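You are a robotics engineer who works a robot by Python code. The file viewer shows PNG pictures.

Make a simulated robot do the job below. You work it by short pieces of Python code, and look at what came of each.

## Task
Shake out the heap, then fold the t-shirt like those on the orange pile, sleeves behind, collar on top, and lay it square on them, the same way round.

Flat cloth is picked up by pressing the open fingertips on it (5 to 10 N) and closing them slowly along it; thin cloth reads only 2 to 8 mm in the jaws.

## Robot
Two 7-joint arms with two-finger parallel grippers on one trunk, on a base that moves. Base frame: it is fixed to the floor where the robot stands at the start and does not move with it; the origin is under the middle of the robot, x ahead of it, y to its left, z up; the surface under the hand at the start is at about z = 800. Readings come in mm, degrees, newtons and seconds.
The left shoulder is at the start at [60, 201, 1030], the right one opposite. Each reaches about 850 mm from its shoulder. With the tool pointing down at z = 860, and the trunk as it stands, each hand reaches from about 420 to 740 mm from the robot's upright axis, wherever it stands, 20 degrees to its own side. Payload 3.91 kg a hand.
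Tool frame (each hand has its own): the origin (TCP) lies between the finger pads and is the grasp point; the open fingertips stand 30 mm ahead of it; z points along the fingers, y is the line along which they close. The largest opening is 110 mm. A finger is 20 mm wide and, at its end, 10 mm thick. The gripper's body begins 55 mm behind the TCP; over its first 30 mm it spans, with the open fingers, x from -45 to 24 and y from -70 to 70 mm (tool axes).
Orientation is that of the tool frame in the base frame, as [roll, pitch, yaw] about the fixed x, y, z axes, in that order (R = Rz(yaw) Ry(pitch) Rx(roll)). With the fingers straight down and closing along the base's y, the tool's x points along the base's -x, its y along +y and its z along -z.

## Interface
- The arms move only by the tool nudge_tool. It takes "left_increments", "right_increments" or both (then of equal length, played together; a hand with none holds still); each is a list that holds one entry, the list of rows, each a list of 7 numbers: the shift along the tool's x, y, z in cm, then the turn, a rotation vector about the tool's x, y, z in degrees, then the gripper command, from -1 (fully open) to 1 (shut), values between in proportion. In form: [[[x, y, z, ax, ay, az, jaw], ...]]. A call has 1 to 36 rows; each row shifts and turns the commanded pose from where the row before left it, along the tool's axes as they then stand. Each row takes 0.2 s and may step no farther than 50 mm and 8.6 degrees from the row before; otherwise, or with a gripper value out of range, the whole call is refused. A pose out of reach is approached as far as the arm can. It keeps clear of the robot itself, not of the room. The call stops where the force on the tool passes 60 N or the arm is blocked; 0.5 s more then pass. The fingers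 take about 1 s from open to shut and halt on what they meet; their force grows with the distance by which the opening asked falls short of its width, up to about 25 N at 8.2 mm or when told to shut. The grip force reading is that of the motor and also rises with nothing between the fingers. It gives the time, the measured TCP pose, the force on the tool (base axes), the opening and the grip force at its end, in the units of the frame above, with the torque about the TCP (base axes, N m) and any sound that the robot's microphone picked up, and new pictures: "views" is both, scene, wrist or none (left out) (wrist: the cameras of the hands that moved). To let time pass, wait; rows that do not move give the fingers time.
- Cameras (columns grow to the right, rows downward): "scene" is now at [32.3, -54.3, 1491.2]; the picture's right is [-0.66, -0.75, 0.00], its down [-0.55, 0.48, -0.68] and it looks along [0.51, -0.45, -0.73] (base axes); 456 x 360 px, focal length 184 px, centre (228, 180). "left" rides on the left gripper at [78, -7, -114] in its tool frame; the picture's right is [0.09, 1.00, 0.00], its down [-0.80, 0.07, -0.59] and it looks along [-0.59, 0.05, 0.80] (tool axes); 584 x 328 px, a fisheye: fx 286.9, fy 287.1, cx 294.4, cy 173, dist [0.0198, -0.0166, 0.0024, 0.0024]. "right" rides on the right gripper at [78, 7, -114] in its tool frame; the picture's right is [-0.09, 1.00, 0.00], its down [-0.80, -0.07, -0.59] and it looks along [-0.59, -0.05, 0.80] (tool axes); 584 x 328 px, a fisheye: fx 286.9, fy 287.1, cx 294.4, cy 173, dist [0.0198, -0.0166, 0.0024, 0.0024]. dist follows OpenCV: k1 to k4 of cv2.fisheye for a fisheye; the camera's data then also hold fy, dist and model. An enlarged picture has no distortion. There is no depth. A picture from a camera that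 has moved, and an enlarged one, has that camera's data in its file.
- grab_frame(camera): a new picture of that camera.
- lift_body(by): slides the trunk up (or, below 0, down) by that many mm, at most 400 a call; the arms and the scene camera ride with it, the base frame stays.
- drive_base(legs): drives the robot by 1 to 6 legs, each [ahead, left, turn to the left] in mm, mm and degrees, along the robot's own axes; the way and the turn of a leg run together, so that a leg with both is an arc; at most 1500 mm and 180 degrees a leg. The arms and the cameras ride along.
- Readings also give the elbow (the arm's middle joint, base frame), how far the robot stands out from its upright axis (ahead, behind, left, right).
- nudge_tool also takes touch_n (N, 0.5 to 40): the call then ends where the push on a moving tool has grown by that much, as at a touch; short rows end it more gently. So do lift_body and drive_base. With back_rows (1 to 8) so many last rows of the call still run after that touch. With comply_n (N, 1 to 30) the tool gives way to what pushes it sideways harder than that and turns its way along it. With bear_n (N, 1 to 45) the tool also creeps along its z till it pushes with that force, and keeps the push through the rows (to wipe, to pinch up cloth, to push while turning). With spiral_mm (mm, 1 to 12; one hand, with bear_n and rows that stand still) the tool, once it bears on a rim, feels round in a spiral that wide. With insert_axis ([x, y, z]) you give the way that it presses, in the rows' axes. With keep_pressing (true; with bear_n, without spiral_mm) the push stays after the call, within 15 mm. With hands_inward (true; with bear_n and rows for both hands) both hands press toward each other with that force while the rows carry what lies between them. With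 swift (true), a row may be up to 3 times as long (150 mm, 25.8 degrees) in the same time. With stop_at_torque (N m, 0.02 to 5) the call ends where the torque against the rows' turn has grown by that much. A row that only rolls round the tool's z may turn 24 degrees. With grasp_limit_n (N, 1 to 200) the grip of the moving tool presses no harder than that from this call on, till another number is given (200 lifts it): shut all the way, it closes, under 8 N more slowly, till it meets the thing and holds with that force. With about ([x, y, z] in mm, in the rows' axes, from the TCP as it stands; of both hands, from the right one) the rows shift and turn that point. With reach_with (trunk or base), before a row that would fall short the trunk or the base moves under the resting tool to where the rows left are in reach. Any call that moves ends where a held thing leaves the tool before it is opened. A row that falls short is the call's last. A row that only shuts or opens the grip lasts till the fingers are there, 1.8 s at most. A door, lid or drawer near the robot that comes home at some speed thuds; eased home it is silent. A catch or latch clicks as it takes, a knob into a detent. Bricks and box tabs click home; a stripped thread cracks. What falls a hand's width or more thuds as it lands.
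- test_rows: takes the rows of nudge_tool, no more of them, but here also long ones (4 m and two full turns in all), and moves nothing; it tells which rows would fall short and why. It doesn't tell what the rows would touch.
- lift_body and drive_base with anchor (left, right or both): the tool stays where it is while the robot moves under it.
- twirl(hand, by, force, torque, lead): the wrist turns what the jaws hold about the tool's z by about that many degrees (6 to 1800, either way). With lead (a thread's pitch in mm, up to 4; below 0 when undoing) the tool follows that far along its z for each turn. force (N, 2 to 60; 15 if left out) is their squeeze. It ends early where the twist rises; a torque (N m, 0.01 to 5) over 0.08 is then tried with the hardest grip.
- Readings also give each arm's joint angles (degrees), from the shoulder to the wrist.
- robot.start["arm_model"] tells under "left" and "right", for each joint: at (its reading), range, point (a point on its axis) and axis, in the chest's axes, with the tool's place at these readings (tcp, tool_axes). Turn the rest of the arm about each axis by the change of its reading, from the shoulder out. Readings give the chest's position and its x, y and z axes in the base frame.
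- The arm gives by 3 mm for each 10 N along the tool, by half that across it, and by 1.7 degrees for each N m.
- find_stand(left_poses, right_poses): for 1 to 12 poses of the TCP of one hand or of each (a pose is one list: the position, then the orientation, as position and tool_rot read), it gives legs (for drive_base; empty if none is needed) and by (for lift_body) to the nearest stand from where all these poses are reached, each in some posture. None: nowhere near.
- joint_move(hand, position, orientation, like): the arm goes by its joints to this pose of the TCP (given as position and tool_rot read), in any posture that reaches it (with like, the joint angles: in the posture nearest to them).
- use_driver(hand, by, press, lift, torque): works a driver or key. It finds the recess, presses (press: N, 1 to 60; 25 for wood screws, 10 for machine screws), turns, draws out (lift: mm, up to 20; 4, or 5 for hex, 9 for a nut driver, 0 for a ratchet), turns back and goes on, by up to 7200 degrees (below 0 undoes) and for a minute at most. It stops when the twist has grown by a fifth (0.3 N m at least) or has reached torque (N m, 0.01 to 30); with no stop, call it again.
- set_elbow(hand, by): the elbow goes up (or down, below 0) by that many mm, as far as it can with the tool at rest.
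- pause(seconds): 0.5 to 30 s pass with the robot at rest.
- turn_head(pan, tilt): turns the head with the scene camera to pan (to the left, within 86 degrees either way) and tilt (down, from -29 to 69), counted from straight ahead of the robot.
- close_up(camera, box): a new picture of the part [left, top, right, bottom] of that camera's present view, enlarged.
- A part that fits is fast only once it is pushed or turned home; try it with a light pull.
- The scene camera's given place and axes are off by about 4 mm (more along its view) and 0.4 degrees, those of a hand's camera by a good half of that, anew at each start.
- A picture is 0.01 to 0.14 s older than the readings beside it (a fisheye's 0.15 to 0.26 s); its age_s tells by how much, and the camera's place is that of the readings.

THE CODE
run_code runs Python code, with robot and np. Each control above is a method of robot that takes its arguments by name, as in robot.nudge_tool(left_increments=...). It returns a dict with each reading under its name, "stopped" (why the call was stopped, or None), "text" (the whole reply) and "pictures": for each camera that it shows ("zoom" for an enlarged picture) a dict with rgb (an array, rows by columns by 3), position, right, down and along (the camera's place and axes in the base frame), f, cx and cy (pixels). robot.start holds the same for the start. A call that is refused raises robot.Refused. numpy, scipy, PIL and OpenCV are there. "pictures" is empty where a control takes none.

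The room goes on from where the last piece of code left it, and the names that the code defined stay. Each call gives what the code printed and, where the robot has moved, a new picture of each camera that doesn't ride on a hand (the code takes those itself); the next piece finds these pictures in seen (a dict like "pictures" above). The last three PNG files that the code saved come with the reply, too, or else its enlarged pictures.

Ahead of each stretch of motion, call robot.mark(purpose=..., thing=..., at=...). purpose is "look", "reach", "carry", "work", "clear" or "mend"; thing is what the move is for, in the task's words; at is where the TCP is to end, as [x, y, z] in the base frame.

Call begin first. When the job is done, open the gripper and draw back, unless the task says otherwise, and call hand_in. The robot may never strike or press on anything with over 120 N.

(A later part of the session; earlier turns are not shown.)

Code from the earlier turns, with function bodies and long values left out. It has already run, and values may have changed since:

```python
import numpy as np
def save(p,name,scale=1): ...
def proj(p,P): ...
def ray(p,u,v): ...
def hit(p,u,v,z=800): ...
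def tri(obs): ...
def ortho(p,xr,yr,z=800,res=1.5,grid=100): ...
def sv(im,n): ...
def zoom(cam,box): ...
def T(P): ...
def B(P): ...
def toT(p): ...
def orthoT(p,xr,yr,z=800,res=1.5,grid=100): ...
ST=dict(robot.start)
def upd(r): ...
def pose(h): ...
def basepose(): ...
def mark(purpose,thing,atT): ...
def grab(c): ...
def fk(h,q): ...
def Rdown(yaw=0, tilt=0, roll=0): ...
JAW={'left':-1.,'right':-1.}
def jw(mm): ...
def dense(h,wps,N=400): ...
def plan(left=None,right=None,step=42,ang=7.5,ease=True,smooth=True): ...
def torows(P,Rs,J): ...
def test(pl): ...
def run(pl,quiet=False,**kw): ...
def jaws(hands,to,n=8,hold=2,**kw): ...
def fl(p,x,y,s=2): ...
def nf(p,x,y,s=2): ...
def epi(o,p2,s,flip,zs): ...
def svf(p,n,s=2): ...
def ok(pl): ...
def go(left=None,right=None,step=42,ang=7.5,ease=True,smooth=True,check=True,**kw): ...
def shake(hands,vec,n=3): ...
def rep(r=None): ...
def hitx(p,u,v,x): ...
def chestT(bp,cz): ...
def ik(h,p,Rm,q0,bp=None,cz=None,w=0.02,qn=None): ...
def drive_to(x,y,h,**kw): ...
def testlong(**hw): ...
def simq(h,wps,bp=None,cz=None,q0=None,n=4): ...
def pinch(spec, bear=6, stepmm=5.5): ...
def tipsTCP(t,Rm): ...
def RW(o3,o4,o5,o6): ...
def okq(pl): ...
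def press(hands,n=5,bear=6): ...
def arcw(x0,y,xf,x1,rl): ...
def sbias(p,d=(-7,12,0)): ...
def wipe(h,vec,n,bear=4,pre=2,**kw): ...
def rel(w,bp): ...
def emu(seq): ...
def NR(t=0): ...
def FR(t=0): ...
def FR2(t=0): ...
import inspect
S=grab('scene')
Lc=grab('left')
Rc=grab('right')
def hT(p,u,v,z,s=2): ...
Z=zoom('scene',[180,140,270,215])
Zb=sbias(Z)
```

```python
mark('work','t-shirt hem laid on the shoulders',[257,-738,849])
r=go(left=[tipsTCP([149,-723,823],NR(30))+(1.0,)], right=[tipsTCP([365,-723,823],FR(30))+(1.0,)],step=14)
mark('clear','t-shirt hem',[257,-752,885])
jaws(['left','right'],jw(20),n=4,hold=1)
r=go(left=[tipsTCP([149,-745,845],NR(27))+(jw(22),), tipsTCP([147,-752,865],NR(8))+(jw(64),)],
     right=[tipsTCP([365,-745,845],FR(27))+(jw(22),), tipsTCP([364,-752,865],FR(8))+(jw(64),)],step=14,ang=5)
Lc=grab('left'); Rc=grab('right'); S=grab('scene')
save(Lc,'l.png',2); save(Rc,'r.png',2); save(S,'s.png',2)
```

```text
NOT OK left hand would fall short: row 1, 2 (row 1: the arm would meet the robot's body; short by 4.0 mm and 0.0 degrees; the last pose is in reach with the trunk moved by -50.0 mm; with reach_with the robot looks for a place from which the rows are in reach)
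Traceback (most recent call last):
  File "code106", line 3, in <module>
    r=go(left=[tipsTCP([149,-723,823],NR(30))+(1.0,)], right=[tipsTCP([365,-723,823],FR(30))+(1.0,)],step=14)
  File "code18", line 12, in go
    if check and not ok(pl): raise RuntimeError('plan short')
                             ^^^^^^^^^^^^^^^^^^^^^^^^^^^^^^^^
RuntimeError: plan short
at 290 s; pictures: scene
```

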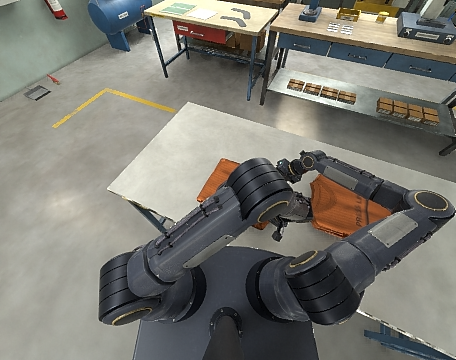

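```python
for t in (25,20,15,10):
    pl=plan(left=[tipsTCP([149,-723,823],NR(t))+(1.0,),tipsTCP([149,-745,845],NR(t))+(jw(22),), tipsTCP([147,-752,865],NR(8))+(jw(64),), tipsTCP([147,-752,803],NR(6))+(jw(64),)],
            right=[tipsTCP([365,-723,823],FR(t))+(1.0,),tipsTCP([365,-745,845],FR(t))+(jw(22),), tipsTCP([364,-752,865],FR(8))+(jw(64),), tipsTCP([364,-752,803],FR(6))+(jw(64),)],step=14,ang=5)
    print(t, ok(pl))
```

```text
NOT OK left hand would fall short: row 3, 4 (row 3: the arm would meet the robot's body; short by 6.0 mm and 0.0 degrees; another posture of the arm reaches the last pose; with reach_with the robot looks for a place from which the rows are in reach)
25 False
20 True
15 True
10 True
at 290 s; pictures: scene
```

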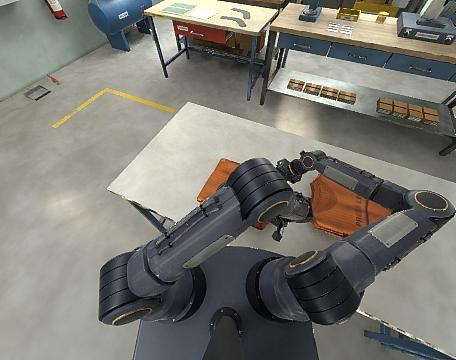

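```python
mark('work','t-shirt hem laid on the shoulders',[257,-733,851])
r=go(left=[tipsTCP([149,-723,823],NR(20))+(1.0,)], right=[tipsTCP([365,-723,823],FR(20))+(1.0,)],step=10,ang=4)
mark('clear','t-shirt hem',[257,-756,895])
jaws(['left','right'],jw(22),n=4,hold=1)
r=go(left=[tipsTCP([149,-745,845],NR(18))+(jw(24),), tipsTCP([147,-752,865],NR(8))+(jw(64),)],
     right=[tipsTCP([365,-745,845],FR(18))+(jw(24),), tipsTCP([364,-752,865],FR(8))+(jw(64),)],step=12,ang=5)
Lc=grab('left'); Rc=grab('right'); S=grab('scene')
save(Lc,'l.png',2); save(Rc,'r.png',2); save(S,'s.png',2)
```

```text
stopped: None t 291.5
left [ 148.6 -733.5  851.4] z [ 0.    0.35 -0.94] x [-1. -0. -0.] F [0.8 0.8 0.3] open 3.9 gf 25.3 q [-62, 77, -4, 87, -29, 50, 59] elb [  21. -683. 1304.]
right [ 365.4 -733.4  851.4] z [-0.    0.34 -0.94] x [ 1. -0. -0.] F [-1.1  0.6 -0.4] open 5.5 gf 3.8 q [53, 69, 57, 96, -76, 51, -122] elb [  236. -1063.  1161.]
base [-194.9 -736.5   25.3] chest z 1132.4 out [580.0, 290.0, 300.0, 560.0]
stopped: None t 302.8
left [ 148.5 -733.4  851.6] z [ 0.    0.34 -0.94] x [-1.   -0.   -0.01] F [ 0.3 -0.2 -0.1] open 21.8 gf 0.0 q [-62, 77, -4, 88, -29, 49, 59] elb [  21. -683. 1305.]
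right [ 365.4 -733.   850.8] z [-0.    0.34 -0.94] x [ 1. -0. -0.] F [-0.9  0.3 -0.7] open 22.4 gf 0.0 q [53, 69, 56, 96, -76, 51, -121] elb [  237. -1062.  1161.]
base [-194.9 -736.5   25.3] chest z 1132.4 out [580.0, 290.0, 300.0, 560.0]
stopped: None t 304.6
left [ 147.9 -756.9  894.8] z [ 0.    0.14 -0.99] x [-1. -0. -0.] F [-0.1  0.3 -0.4] open 64.2 gf 0.1 q [-57, 68, 1, 92, -26, 45, 54] elb [  16. -637. 1342.]
right [ 364.7 -757.6  894.8] z [-0.    0.14 -0.99] x [ 1.    0.01 -0.  ] F [-0.2  0.4 -0.6] open 64.5 gf 0.1 q [49, 61, 57, 97, -74, 62, -118] elb [  235. -1048.  1211.]
base [-194.9 -736.6   25.3] chest z 1130.6 out [580.0, 290.0, 300.0, 550.0]
at 305 s; pictures: scene, l.png, r.png, s.png
```

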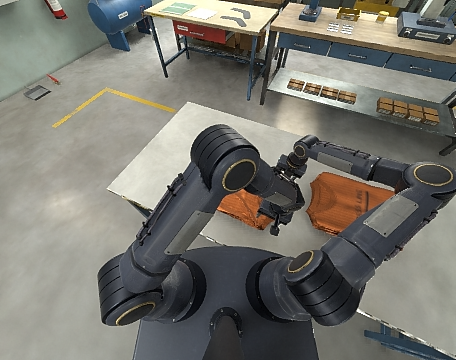

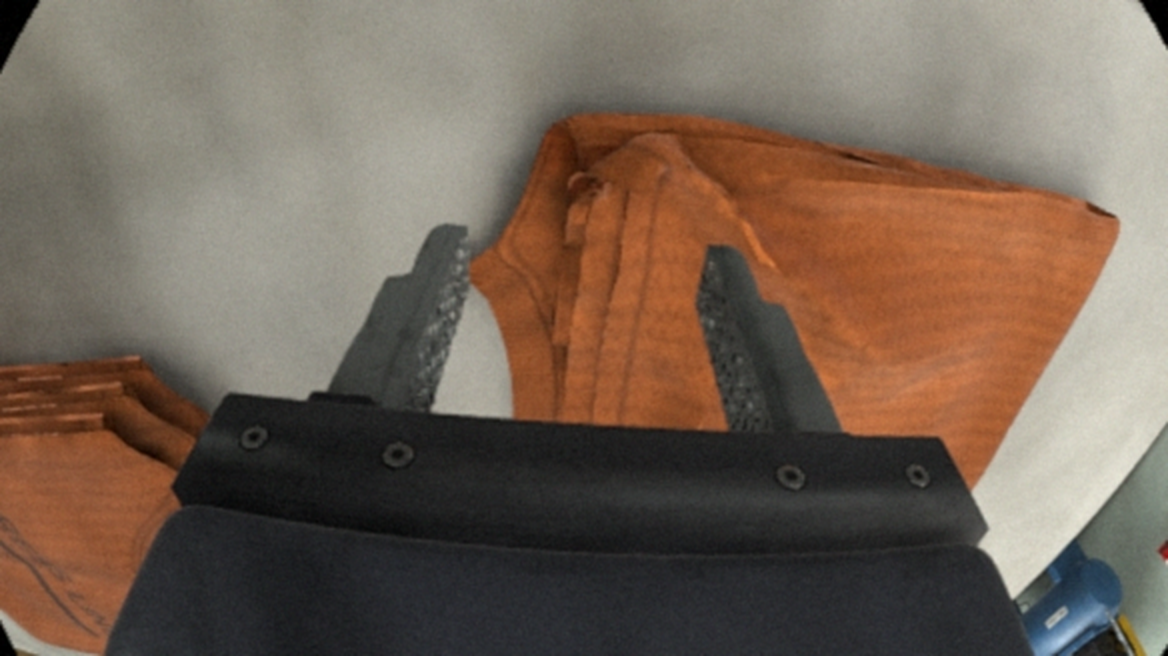

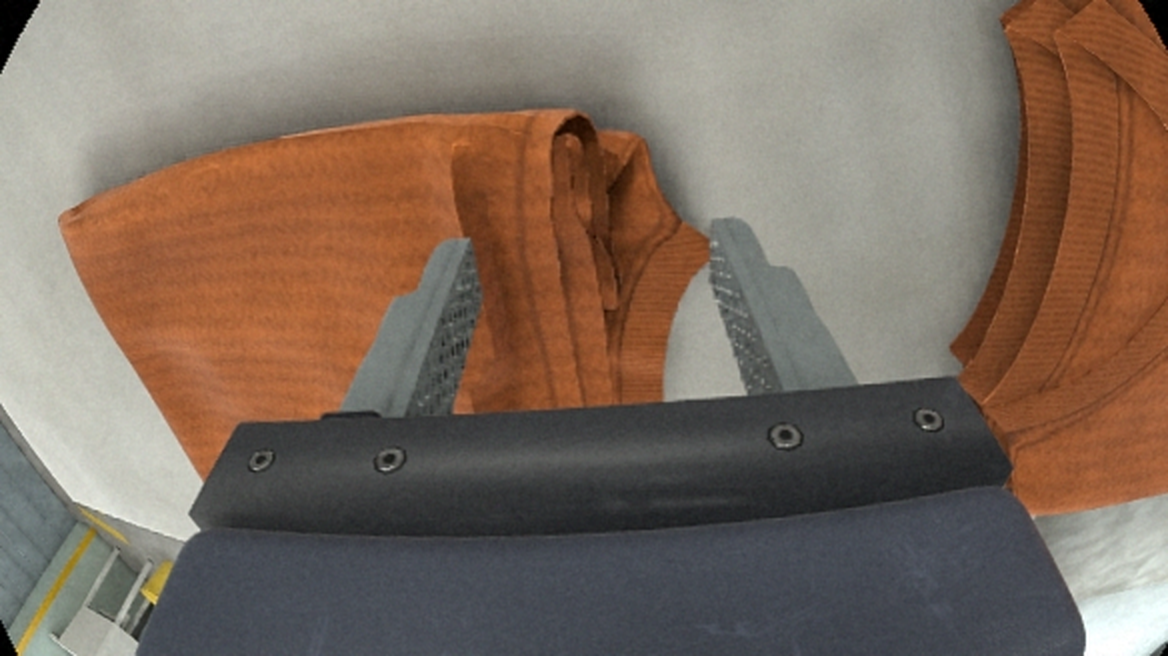

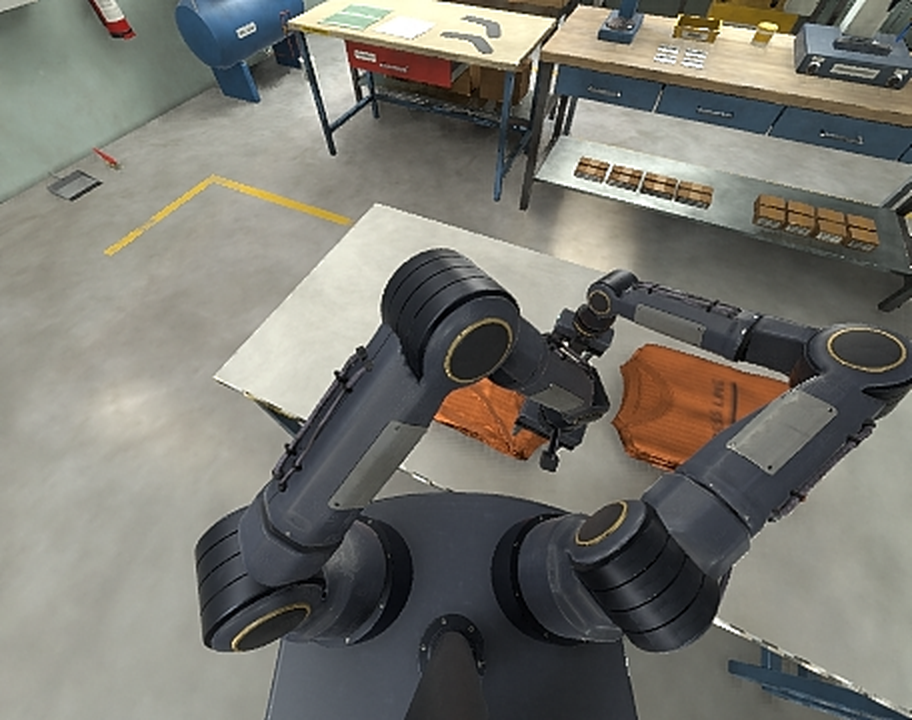

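```python
ZL=zoom('left',[210,40,410,220]); ZR=zoom('right',[200,35,400,215]); ZS=zoom('scene',[210,175,290,240])
save(ZL,'zl.png',2); save(ZR,'zr.png',2); save(ZS,'zs.png',2)
print(ZL['rgb'].shape)
```

```text
(584, 584, 3)
at 305 s; pictures: zl.png, zr.png, zs.png
```

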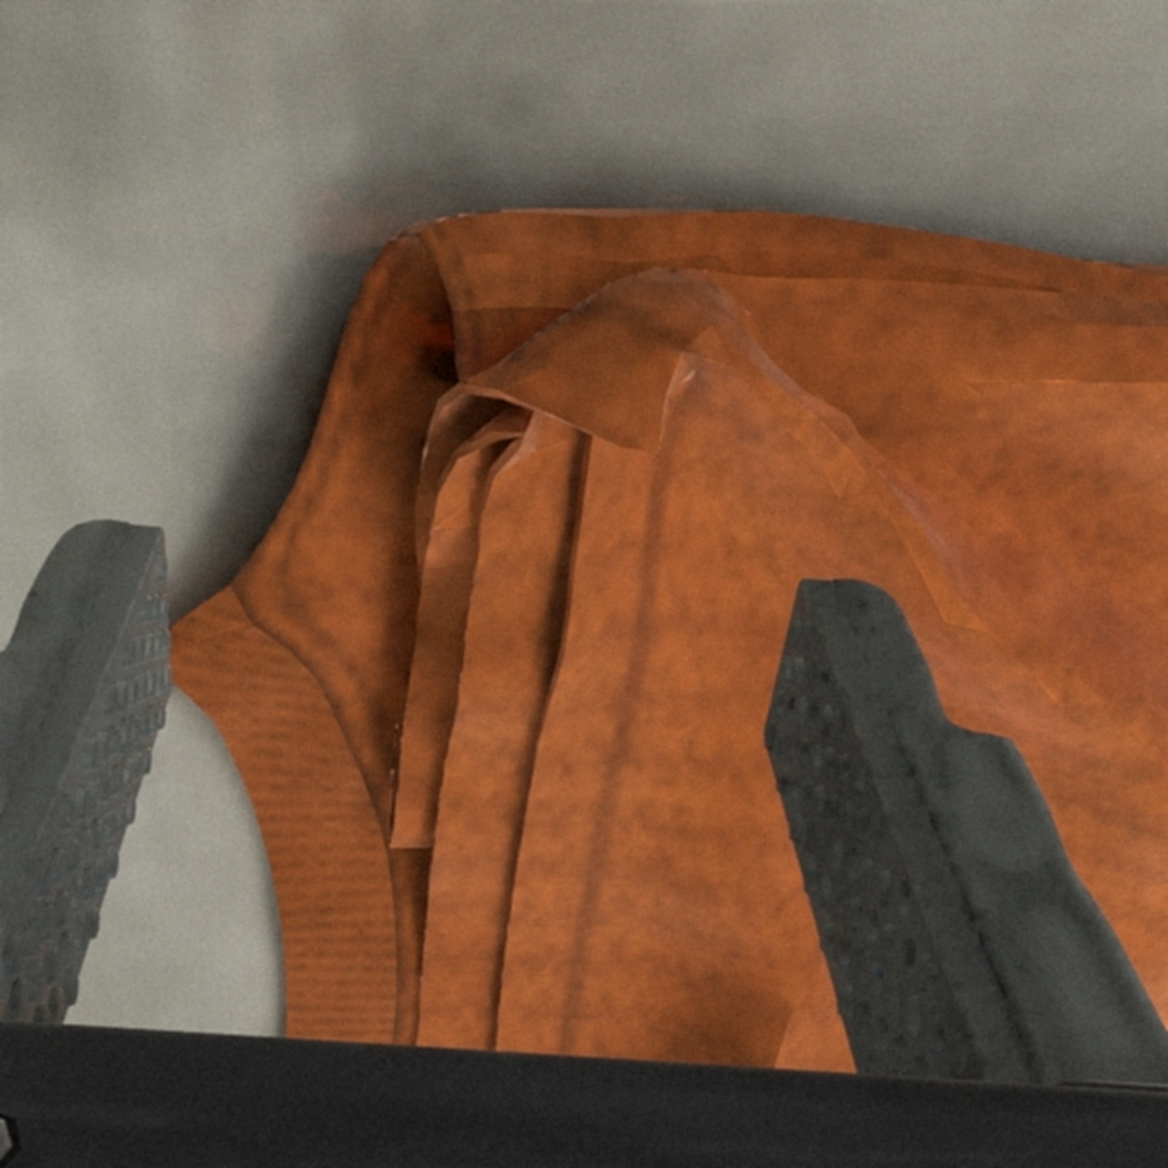

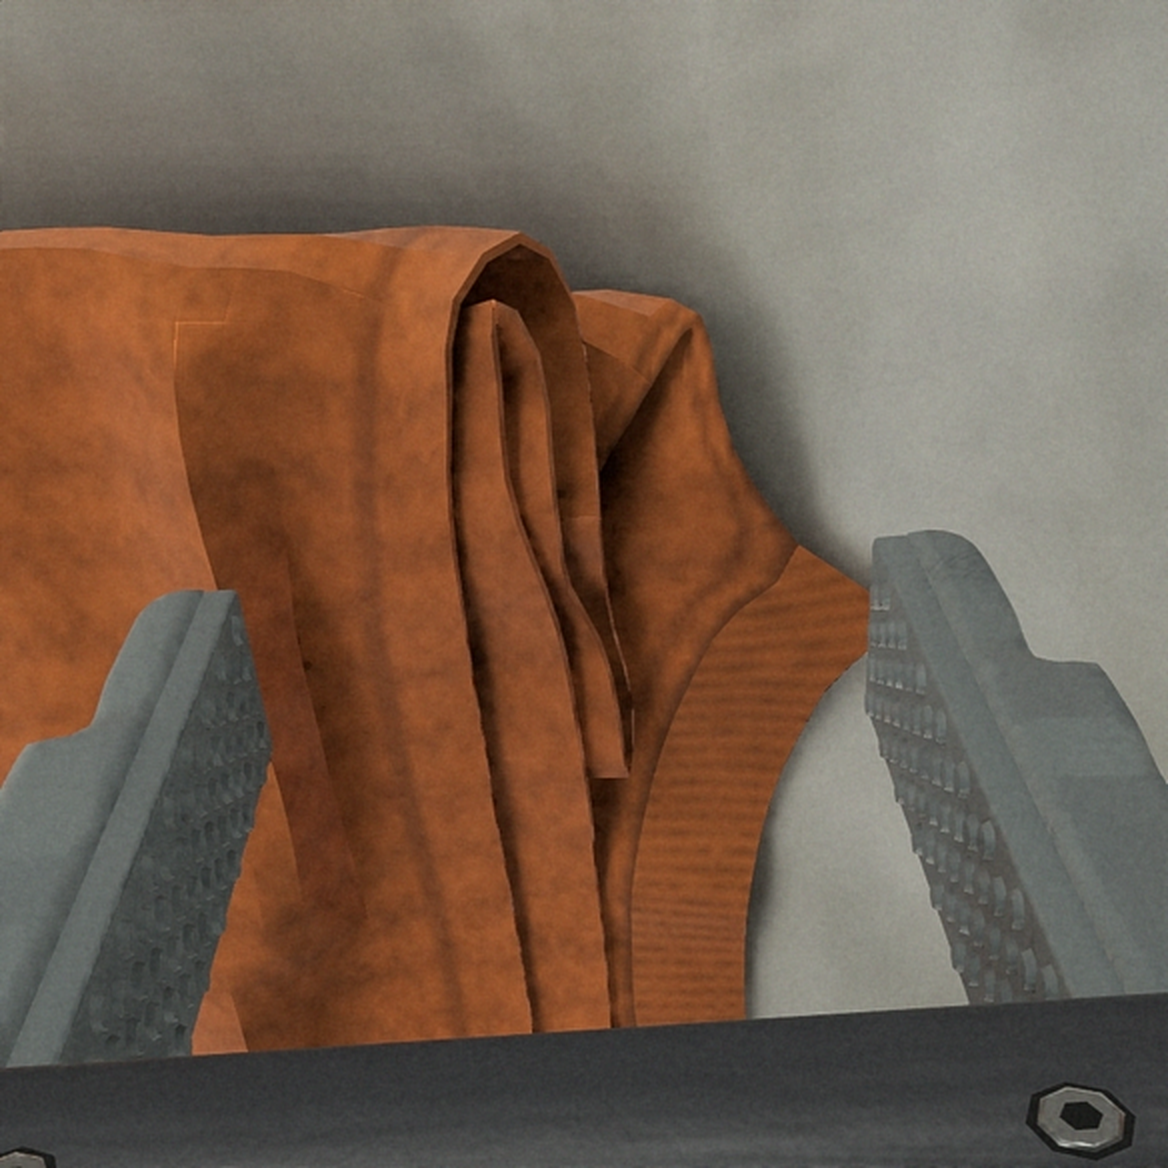

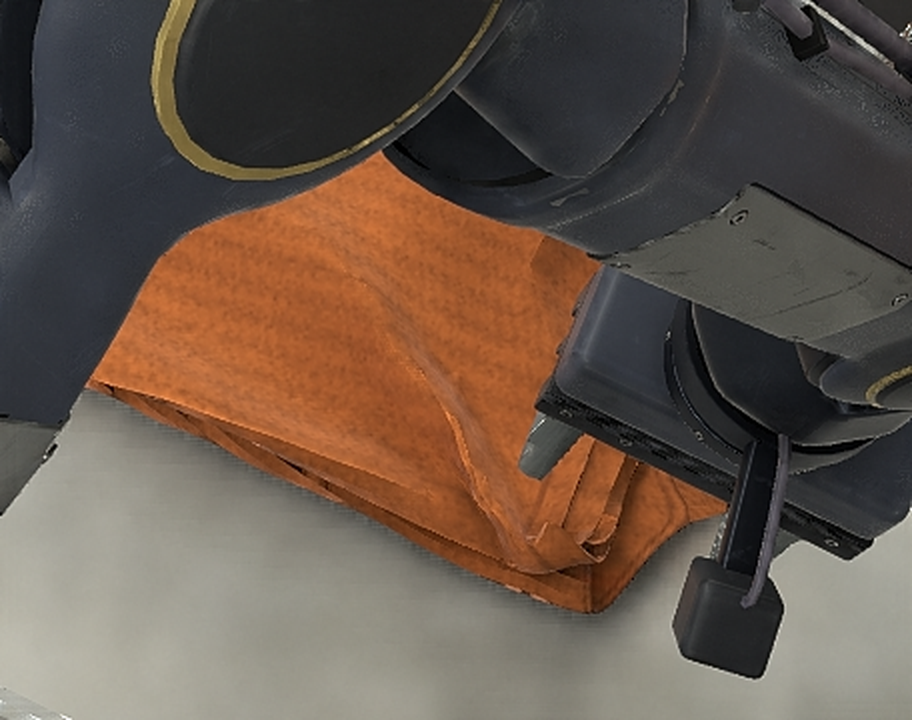

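```python
ZSb=sbias(ZS)
def t2(a,b): 
    p,e=tri([a,b]); return np.round(T(p)),e
print('sh corner',t2(nf(ZL,415,235),nf(ZSb,595,612)))
print('curl tip',t2(nf(ZL,655,452),nf(ZSb,545,523)))
print('curl end',t2(nf(ZL,460,385),nf(ZSb,597,560)))
print('curl outer',t2(nf(ZL,660,270),nf(ZSb,530,572)))
for nm,u,v,z in [('top edge',585,440,825),('top edge',540,740,825),('top edge',497,1040,822),('2nd',480,520,822),('2nd',450,760,820),('3rd',395,845,815),('shoulder',320,420,805),('sh',235,585,803)]:
    print('L',nm,hT(ZL,u,v,z))
for nm,u,v,z in [('top edge',450,330,835),('top edge',470,660,832),('top edge',530,1020,825),('2nd',500,450,826),('2nd',585,770,820),('3rd',628,775,815),('4',600,480,815),('outer',520,240,822),('shc',690,310,808),('shoulder',740,470,805),('sh',800,545,803)]:
    print('R',nm,hT(ZR,u,v,z))
```

```text
sh corner (array([ 110., -761.,  848.]), [1.3, 1.3])
curl tip (array([ 130., -734.,  856.]), [0.5, 0.5])
curl end (array([ 125., -756.,  855.]), [0.3, 0.3])
curl outer (array([ 112., -735.,  851.]), [0.5, 0.5])
L top edge [ 142. -734.  825.]
L top edge [ 188. -735.  825.]
L top edge [ 253. -735.  822.]
L 2nd [ 155. -747.  822.]
L 2nd [ 195. -747.  820.]
L 3rd [ 215. -754.  815.]
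L shoulder [ 148. -767.  805.]
L sh [ 175. -779.  803.]
R top edge [ 392. -740.  835.]
R top edge [ 348. -736.  832.]
R top edge [ 275. -737.  825.]
R 2nd [ 375. -742.  826.]
R 2nd [ 322. -749.  820.]
R 3rd [ 318. -754.  815.]
R 4 [ 366. -753.  815.]
R outer [ 399. -746.  822.]
R shc [ 386. -765.  808.]
R shoulder [ 363. -772.  805.]
R sh [ 350. -780.  803.]
at 305 s; pictures: none, as the robot has not moved
```

```python
mark('reach','t-shirt shoulder corners with the hem',[260,-753,836])
r=go(left=[tipsTCP([152,-750,813],NR(6.5))+(jw(68),)], right=[tipsTCP([368,-750,813],FR(6.5))+(jw(68),)],step=18,ang=4)
r=press(['left','right'],5,7)
print(ST.get('text') if isinstance(ST,dict) else '')
ZL=zoom('left',[200,50,400,220]); ZR=zoom('right',[195,45,395,215])
save(ZL,'zl.png',1.5); save(ZR,'zr.png',1.5)
```

```text
stopped: None t 306.1
left [ 151.6 -752.5  842.6] z [-0.    0.12 -0.99] x [-1.  0.  0.] F [0.  0.  0.1] open 67.1 gf 0.1 q [-55, 74, 0, 91, -27, 39, 54] elb [  36. -648. 1308.]
right [ 367.4 -752.4  843.2] z [ 0.01  0.12 -0.99] x [ 1.   -0.    0.01] F [-0.2  0.1  0.2] open 67.3 gf 0.1 q [46, 66, 51, 95, -80, 58, -115] elb [  248. -1035.  1181.]
base [-194.9 -736.5   25.3] chest z 1129.7 out [590.0, 290.0, 300.0, 540.0]
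stopped: None t 307.3
left [ 151.6 -751.9  835. ] z [ 0.    0.12 -0.99] x [-1.  0.  0.] F [-1.   1.1  8.2] open 66.8 gf 0.1 q [-55, 75, -1, 90, -28, 38, 55] elb [  39. -650. 1303.]
right [ 367.8 -751.5  834.8] z [ 0.    0.12 -0.99] x [ 1. -0.  0.] F [-0.4  0.2  4. ] open 67.3 gf 0.0 q [46, 67, 50, 94, -80, 58, -115] elb [  250. -1031.  1176.]
base [-194.9 -736.5   25.3] chest z 1130.0 out [590.0, 290.0, 300.0, 540.0]
t: 307.3
left_position: [301.1, -573.4, 835.0]
left_tool_rot: [173.2, 0.0, 162.9]
left_force: [-0.6, 1.3, 8.2]
left_mean force: [-0.3, -0.09, 2.05]
left_moment: [-0.11, -0.02, -0.02]
left_opening: 66.8
left_gripper_force: 0.1
left_joint angles: [-55.3, 75.4, -0.8, 90.4, -27.5, 37.8, 54.6]
left_elbow: [223.0, -443.0, 1303.0]
right_position: [508.0, -636.2, 834.8]
right_tool_rot: [-173.3, -0.2, -17.1]
right_force: [-0.3, 0.3, 4.0]
right_mean force: [-0.34, 0.33, 1.39]
right_moment: [-0.02, -0.03, 0.01]
right_opening: 67.3
right_gripper_force: 0.0
right_joint angles: [46.1, 67.3, 50.5, 94.0, -80.4, 57.9, -115.3]
right_elbow: [314.0, -869.0, 1176.0]
left joints allow a turn about the tool's z of: [250.0, -170.0]
right joints allow a turn about the tool's z of: [360.0, -50.0]
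trunk travel left (down, up): [-575.0, 15.0]
robot x, y, heading: [-25.7, -457.3, 8.3]
stands out: [590.0, 290.0, 300.0, 540.0]
chest position: [-21.8, -457.2, 1130.0]
chest axes: [[0.99, 0.1409, -0.0013], [-0.1409, 0.99, 0.0014], [0.0015, -0.0012, 1.0]]
head pan, tilt: [0.1, 58.0]
at 307 s; pictures: scene, zl.png, zr.png
```

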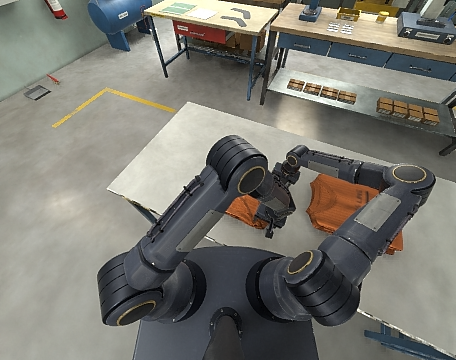

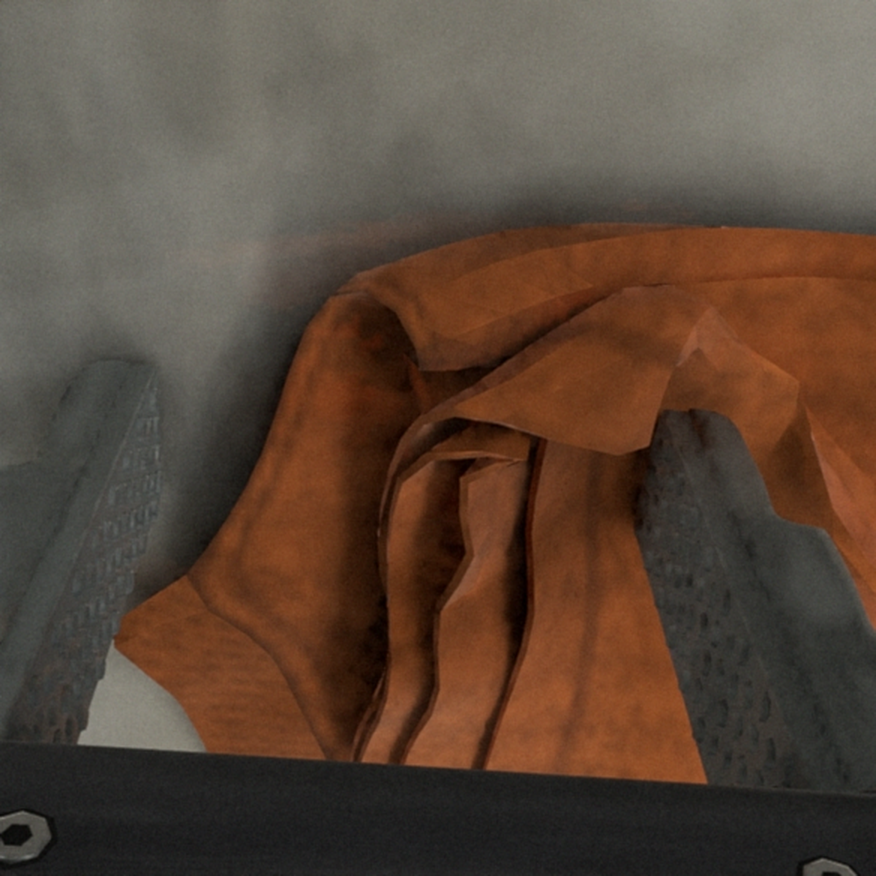

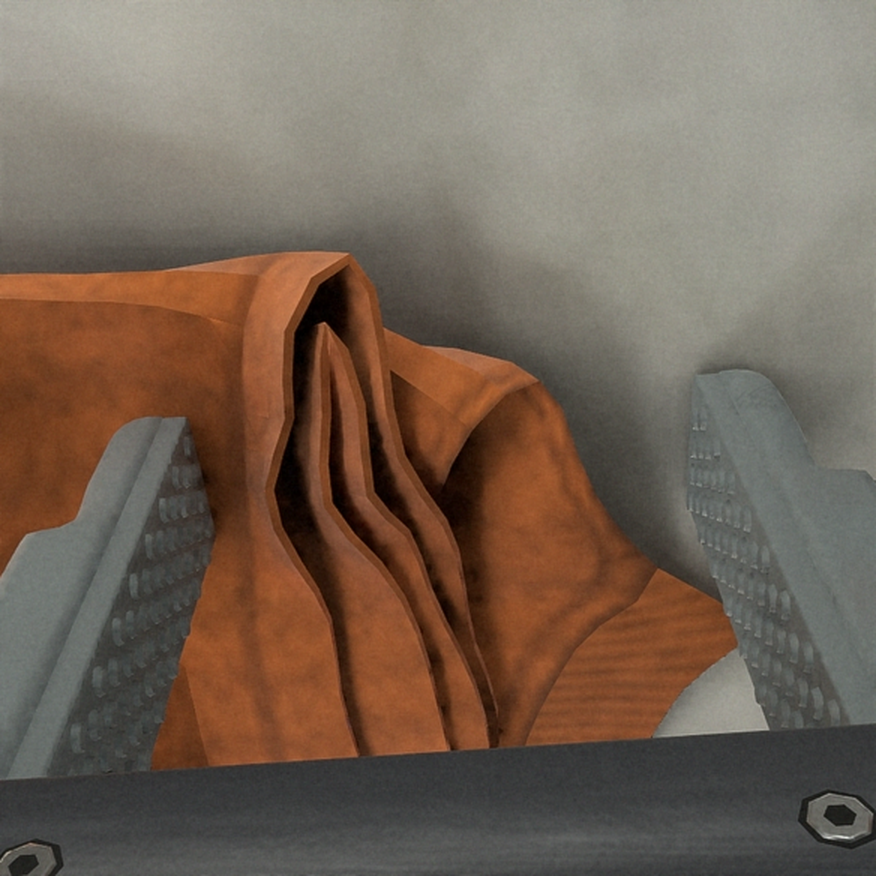

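```python
mark('work','t-shirt shoulder corners with the hem, pinched',[260,-722,838])
r=pinch({'left':[0,1,0],'right':[0,1,0]},bear=7)
ZL=zoom('left',[200,50,400,220]); ZR=zoom('right',[195,45,395,215])
Lc=grab('left'); Rc=grab('right')
save(ZL,'zl.png',1.5); save(ZR,'zr.png',1.5)
sv(np.vstack([Lc['rgb'],Rc['rgb']]),'lr.png')
```

```text
stopped: None t 310.3
left [ 152.2 -720.9  839.4] z [-0.    0.11 -0.99] x [-1.    0.    0.01] F [-0.9 -1.4  7.4] open 8.1 gf 22.4 q [-52, 73, -2, 94, -28, 36, 52] elb [  41. -630. 1312.]
right [ 367.6 -719.7  837.4] z [ 0.    0.12 -0.99] x [ 1. -0.  0.] F [-1.5 -1.3  6.4] open 7.8 gf 24.5 q [41, 69, 50, 92, -80, 58, -113] elb [  262. -1006.  1174.]
base [-194.9 -736.6   25.3] chest z 1129.7 out [600.0, 290.0, 300.0, 520.0]
at 311 s; pictures: scene, zl.png, zr.png, lr.png
```

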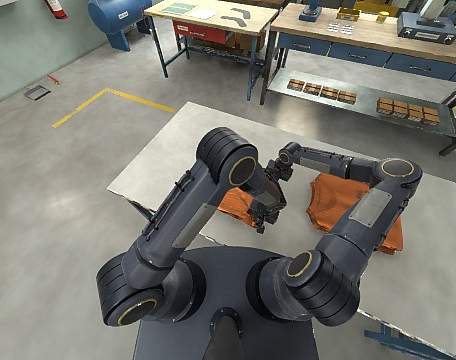

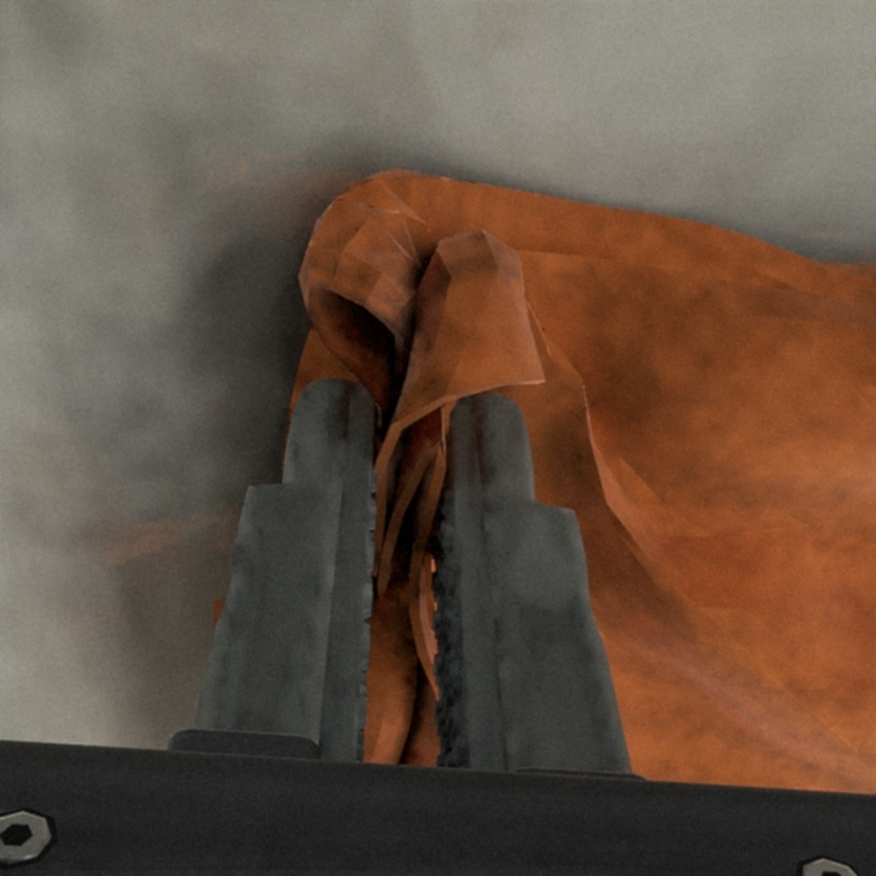

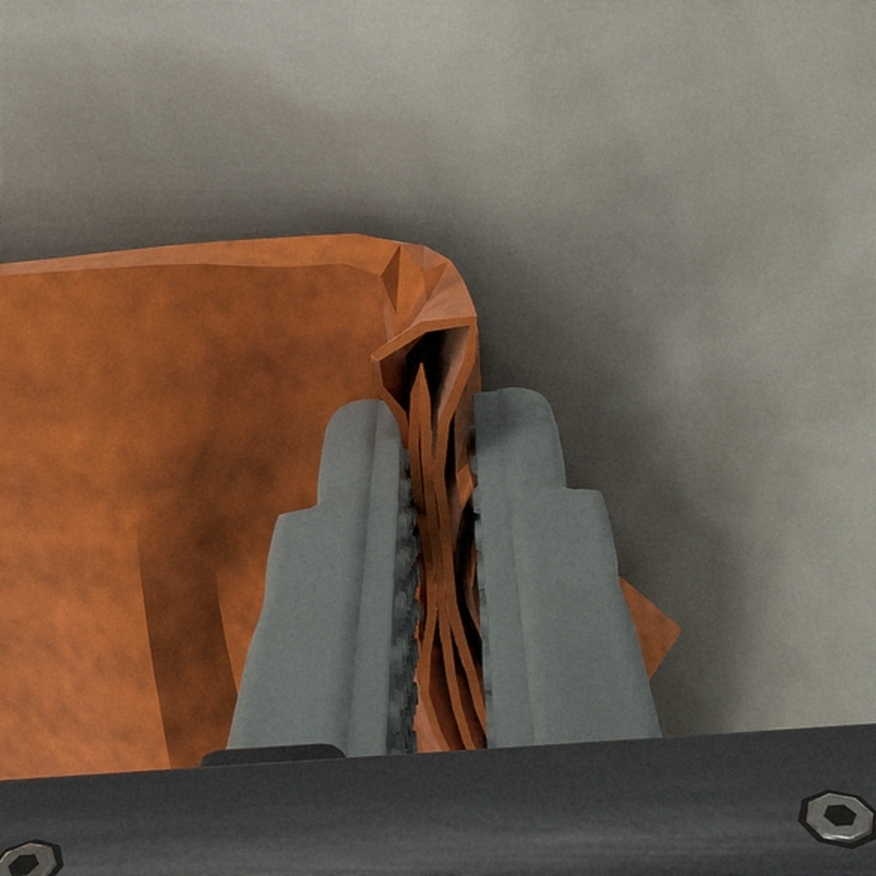

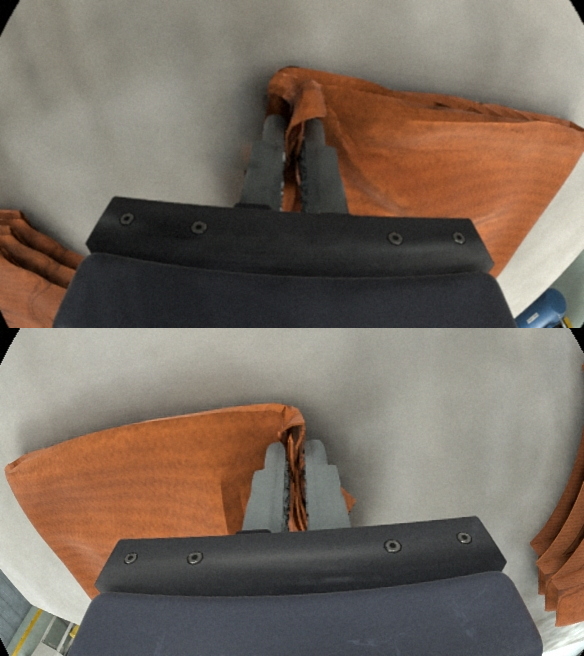

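```python
pl=plan(left=[tipsTCP([152,-700,900],NR(8))+(1.0,),tipsTCP([152,-680,1130],NR(0))+(1.0,)], right=[tipsTCP([368,-700,900],FR(8))+(1.0,),tipsTCP([368,-680,1130],FR(0))+(1.0,)],step=25)
print(ok(pl))
mark('carry','folded t-shirt',[260,-704,930])
r=go(left=[tipsTCP([152,-700,900],NR(8))+(1.0,)], right=[tipsTCP([368,-700,900],FR(8))+(1.0,)],step=18)
Lc=grab('left'); Rc=grab('right'); ZS=zoom('scene',[190,150,310,245])
save(Lc,'l.png',2); save(Rc,'r.png',2); save(ZS,'zs.png',2)
```

```text
True
stopped: None t 313.2
left [ 150.8 -703.3  926.9] z [-0.    0.14 -0.99] x [-1. -0.  0.] F [ 0.7  0.3 -1.2] open 7.0 gf 19.0 q [-53, 60, -1, 98, -27, 46, 49] elb [   2. -596. 1371.]
right [ 368.5 -703.3  927.1] z [-0.    0.13 -0.99] x [ 1.  0. -0.] F [-0.7  0.2 -0.7] open 7.5 gf 23.5 q [39, 60, 57, 92, -71, 66, -114] elb [  252. -1004.  1224.]
base [-194.9 -736.5   25.3] chest z 1130.7 out [610.0, 290.0, 300.0, 520.0]
at 314 s; pictures: scene, l.png, r.png, zs.png
```

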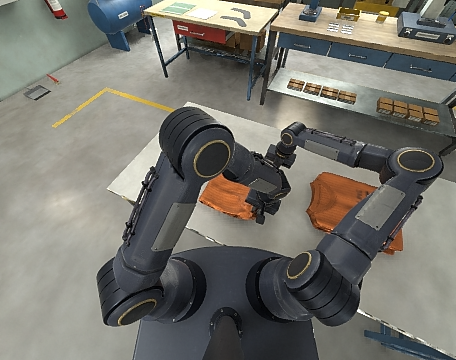

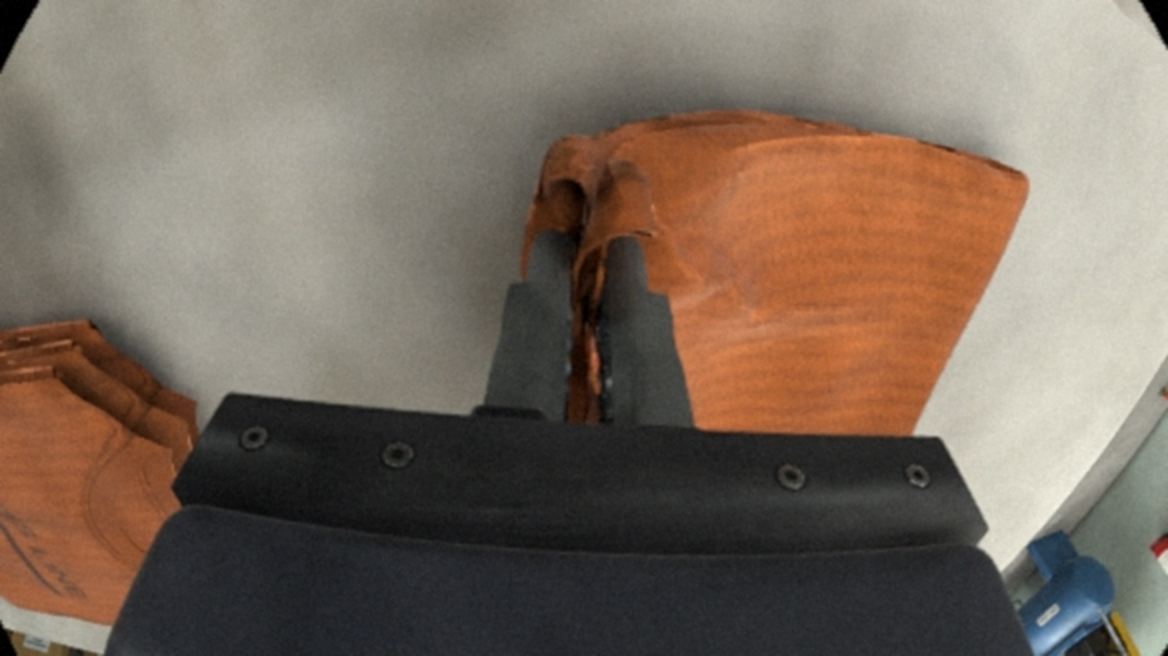

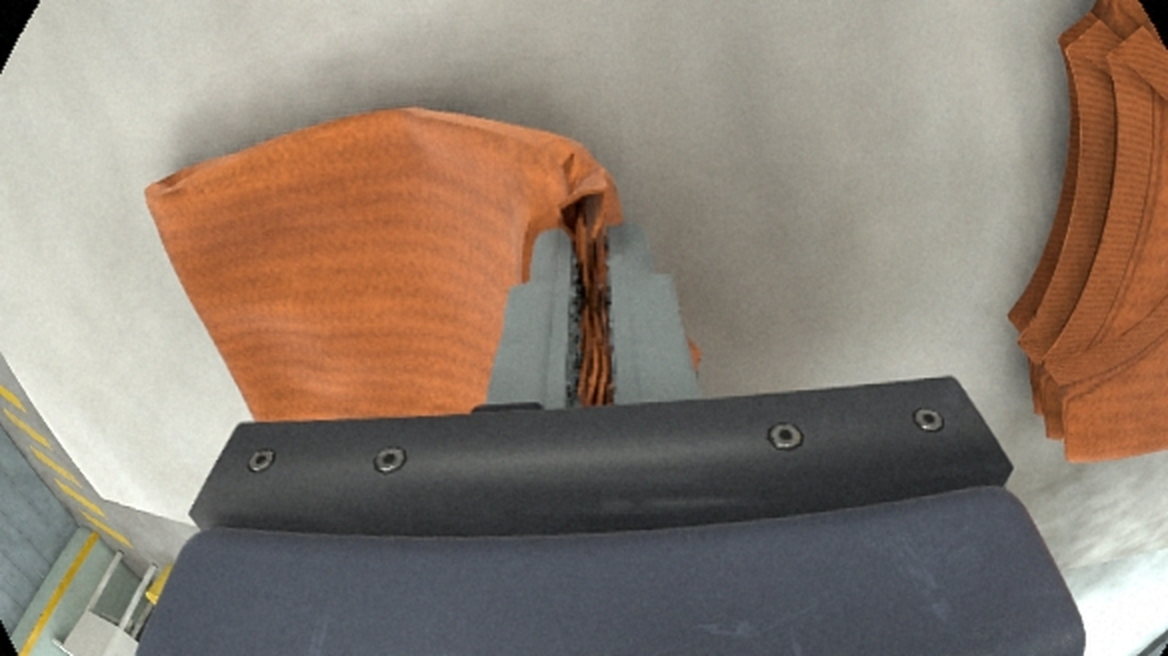

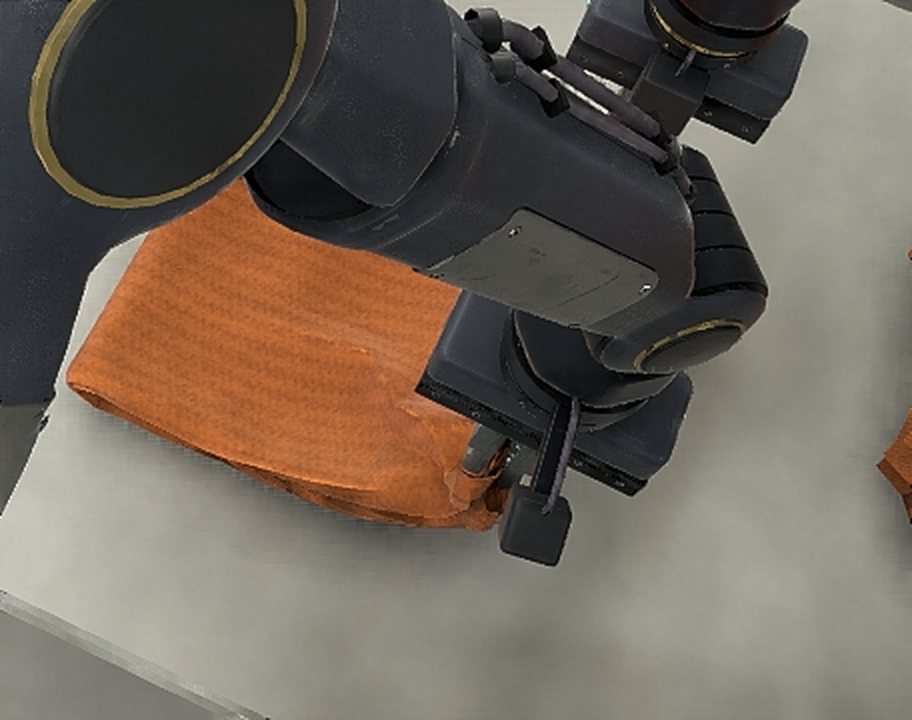

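```python
Lw=[tipsTCP([152,-660,1020],NR(5))+(1.0,),tipsTCP([152,-650,1100],NR(0))+(1.0,),tipsTCP([152,-670,1185],NR(-4))+(1.0,)]
Rw=[tipsTCP([368,-660,1020],FR(5))+(1.0,),tipsTCP([368,-650,1100],FR(0))+(1.0,),tipsTCP([368,-670,1185],FR(-4))+(1.0,)]
pl=plan(left=Lw,right=Rw,step=20)
print(ok(pl))
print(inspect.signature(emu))
```

```text
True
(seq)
at 314 s; pictures: scene
```

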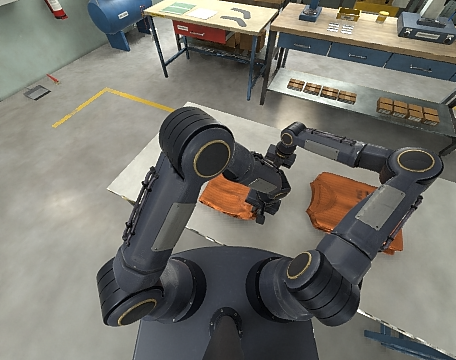

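```python
def PP(xn,xf,y,z,t): return tipsTCP([xn,y,z],NR(t)), tipsTCP([xf,y,z],FR(t))
b0=tuple(basepose())
for bx,by,hd in [(-90,-1070,25),(-90,-1110,25),(-90,-1110,20),(-70,-1110,25),(-90,-1140,25)]:
    b=(bx,by,hd)
    seq=[(b0,)+PP(152,368,-660,1020,5),(b0,)+PP(152,368,-670,1185,-4),
         (b,)+PP(262,478,-1235,1185,-4),(b,)+PP(262,478,-1235,1140,-8),(b,)+PP(258,474,-1080,1060,-20),(b,)+PP(252,468,-990,940,-25),(b,)+PP(252,468,-965,880,-25),(b,)+PP(252,468,-930,930,-20)]
    print(b, emu(seq))
```

```text
(-90, -1070, 25) every row is in reach
(-90, -1110, 25) every row is in reach
(-90, -1110, 20) every row is in reach
(-70, -1110, 25) every row is in reach
(-90, -1140, 25) every row is in reach
at 314 s; pictures: scene
```

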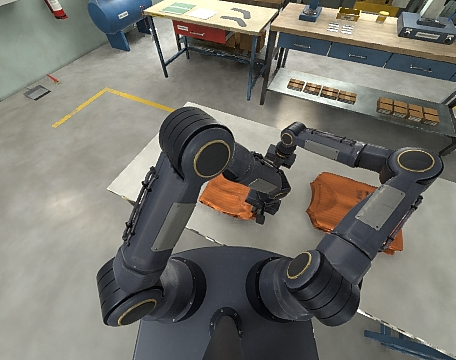

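```python
mark('carry','folded t-shirt',[260,-668,1215])
r=go(left=Lw,right=Rw,step=20)
Lc=grab('left'); Rc=grab('right'); S=grab('scene')
L_up,R_up,S_up=Lc,Rc,S
save(Lc,'l.png',2); save(Rc,'r.png',2); save(S,'s.png',2)
```

```text
stopped: None t 317.3
left [ 150.4 -666.9 1214.9] z [ 0.01 -0.07 -1.  ] x [-1.    0.   -0.01] F [ 0.3  0.4 -1.3] open 6.8 gf 19.3 q [-46, 29, 8, 83, -12, 82, 32] elb [-117. -487. 1449.]
right [ 367.7 -669.  1214.5] z [-0.   -0.06 -1.  ] x [ 1. -0. -0.] F [-0.4  0.4 -0.6] open 7.5 gf 23.6 q [12, 43, 57, 61, -54, 107, -122] elb [ 205. -914. 1348.]
base [-194.9 -736.5   25.3] chest z 1130.9 out [630.0, 290.0, 300.0, 410.0]
at 319 s; pictures: scene, l.png, r.png, s.png
```

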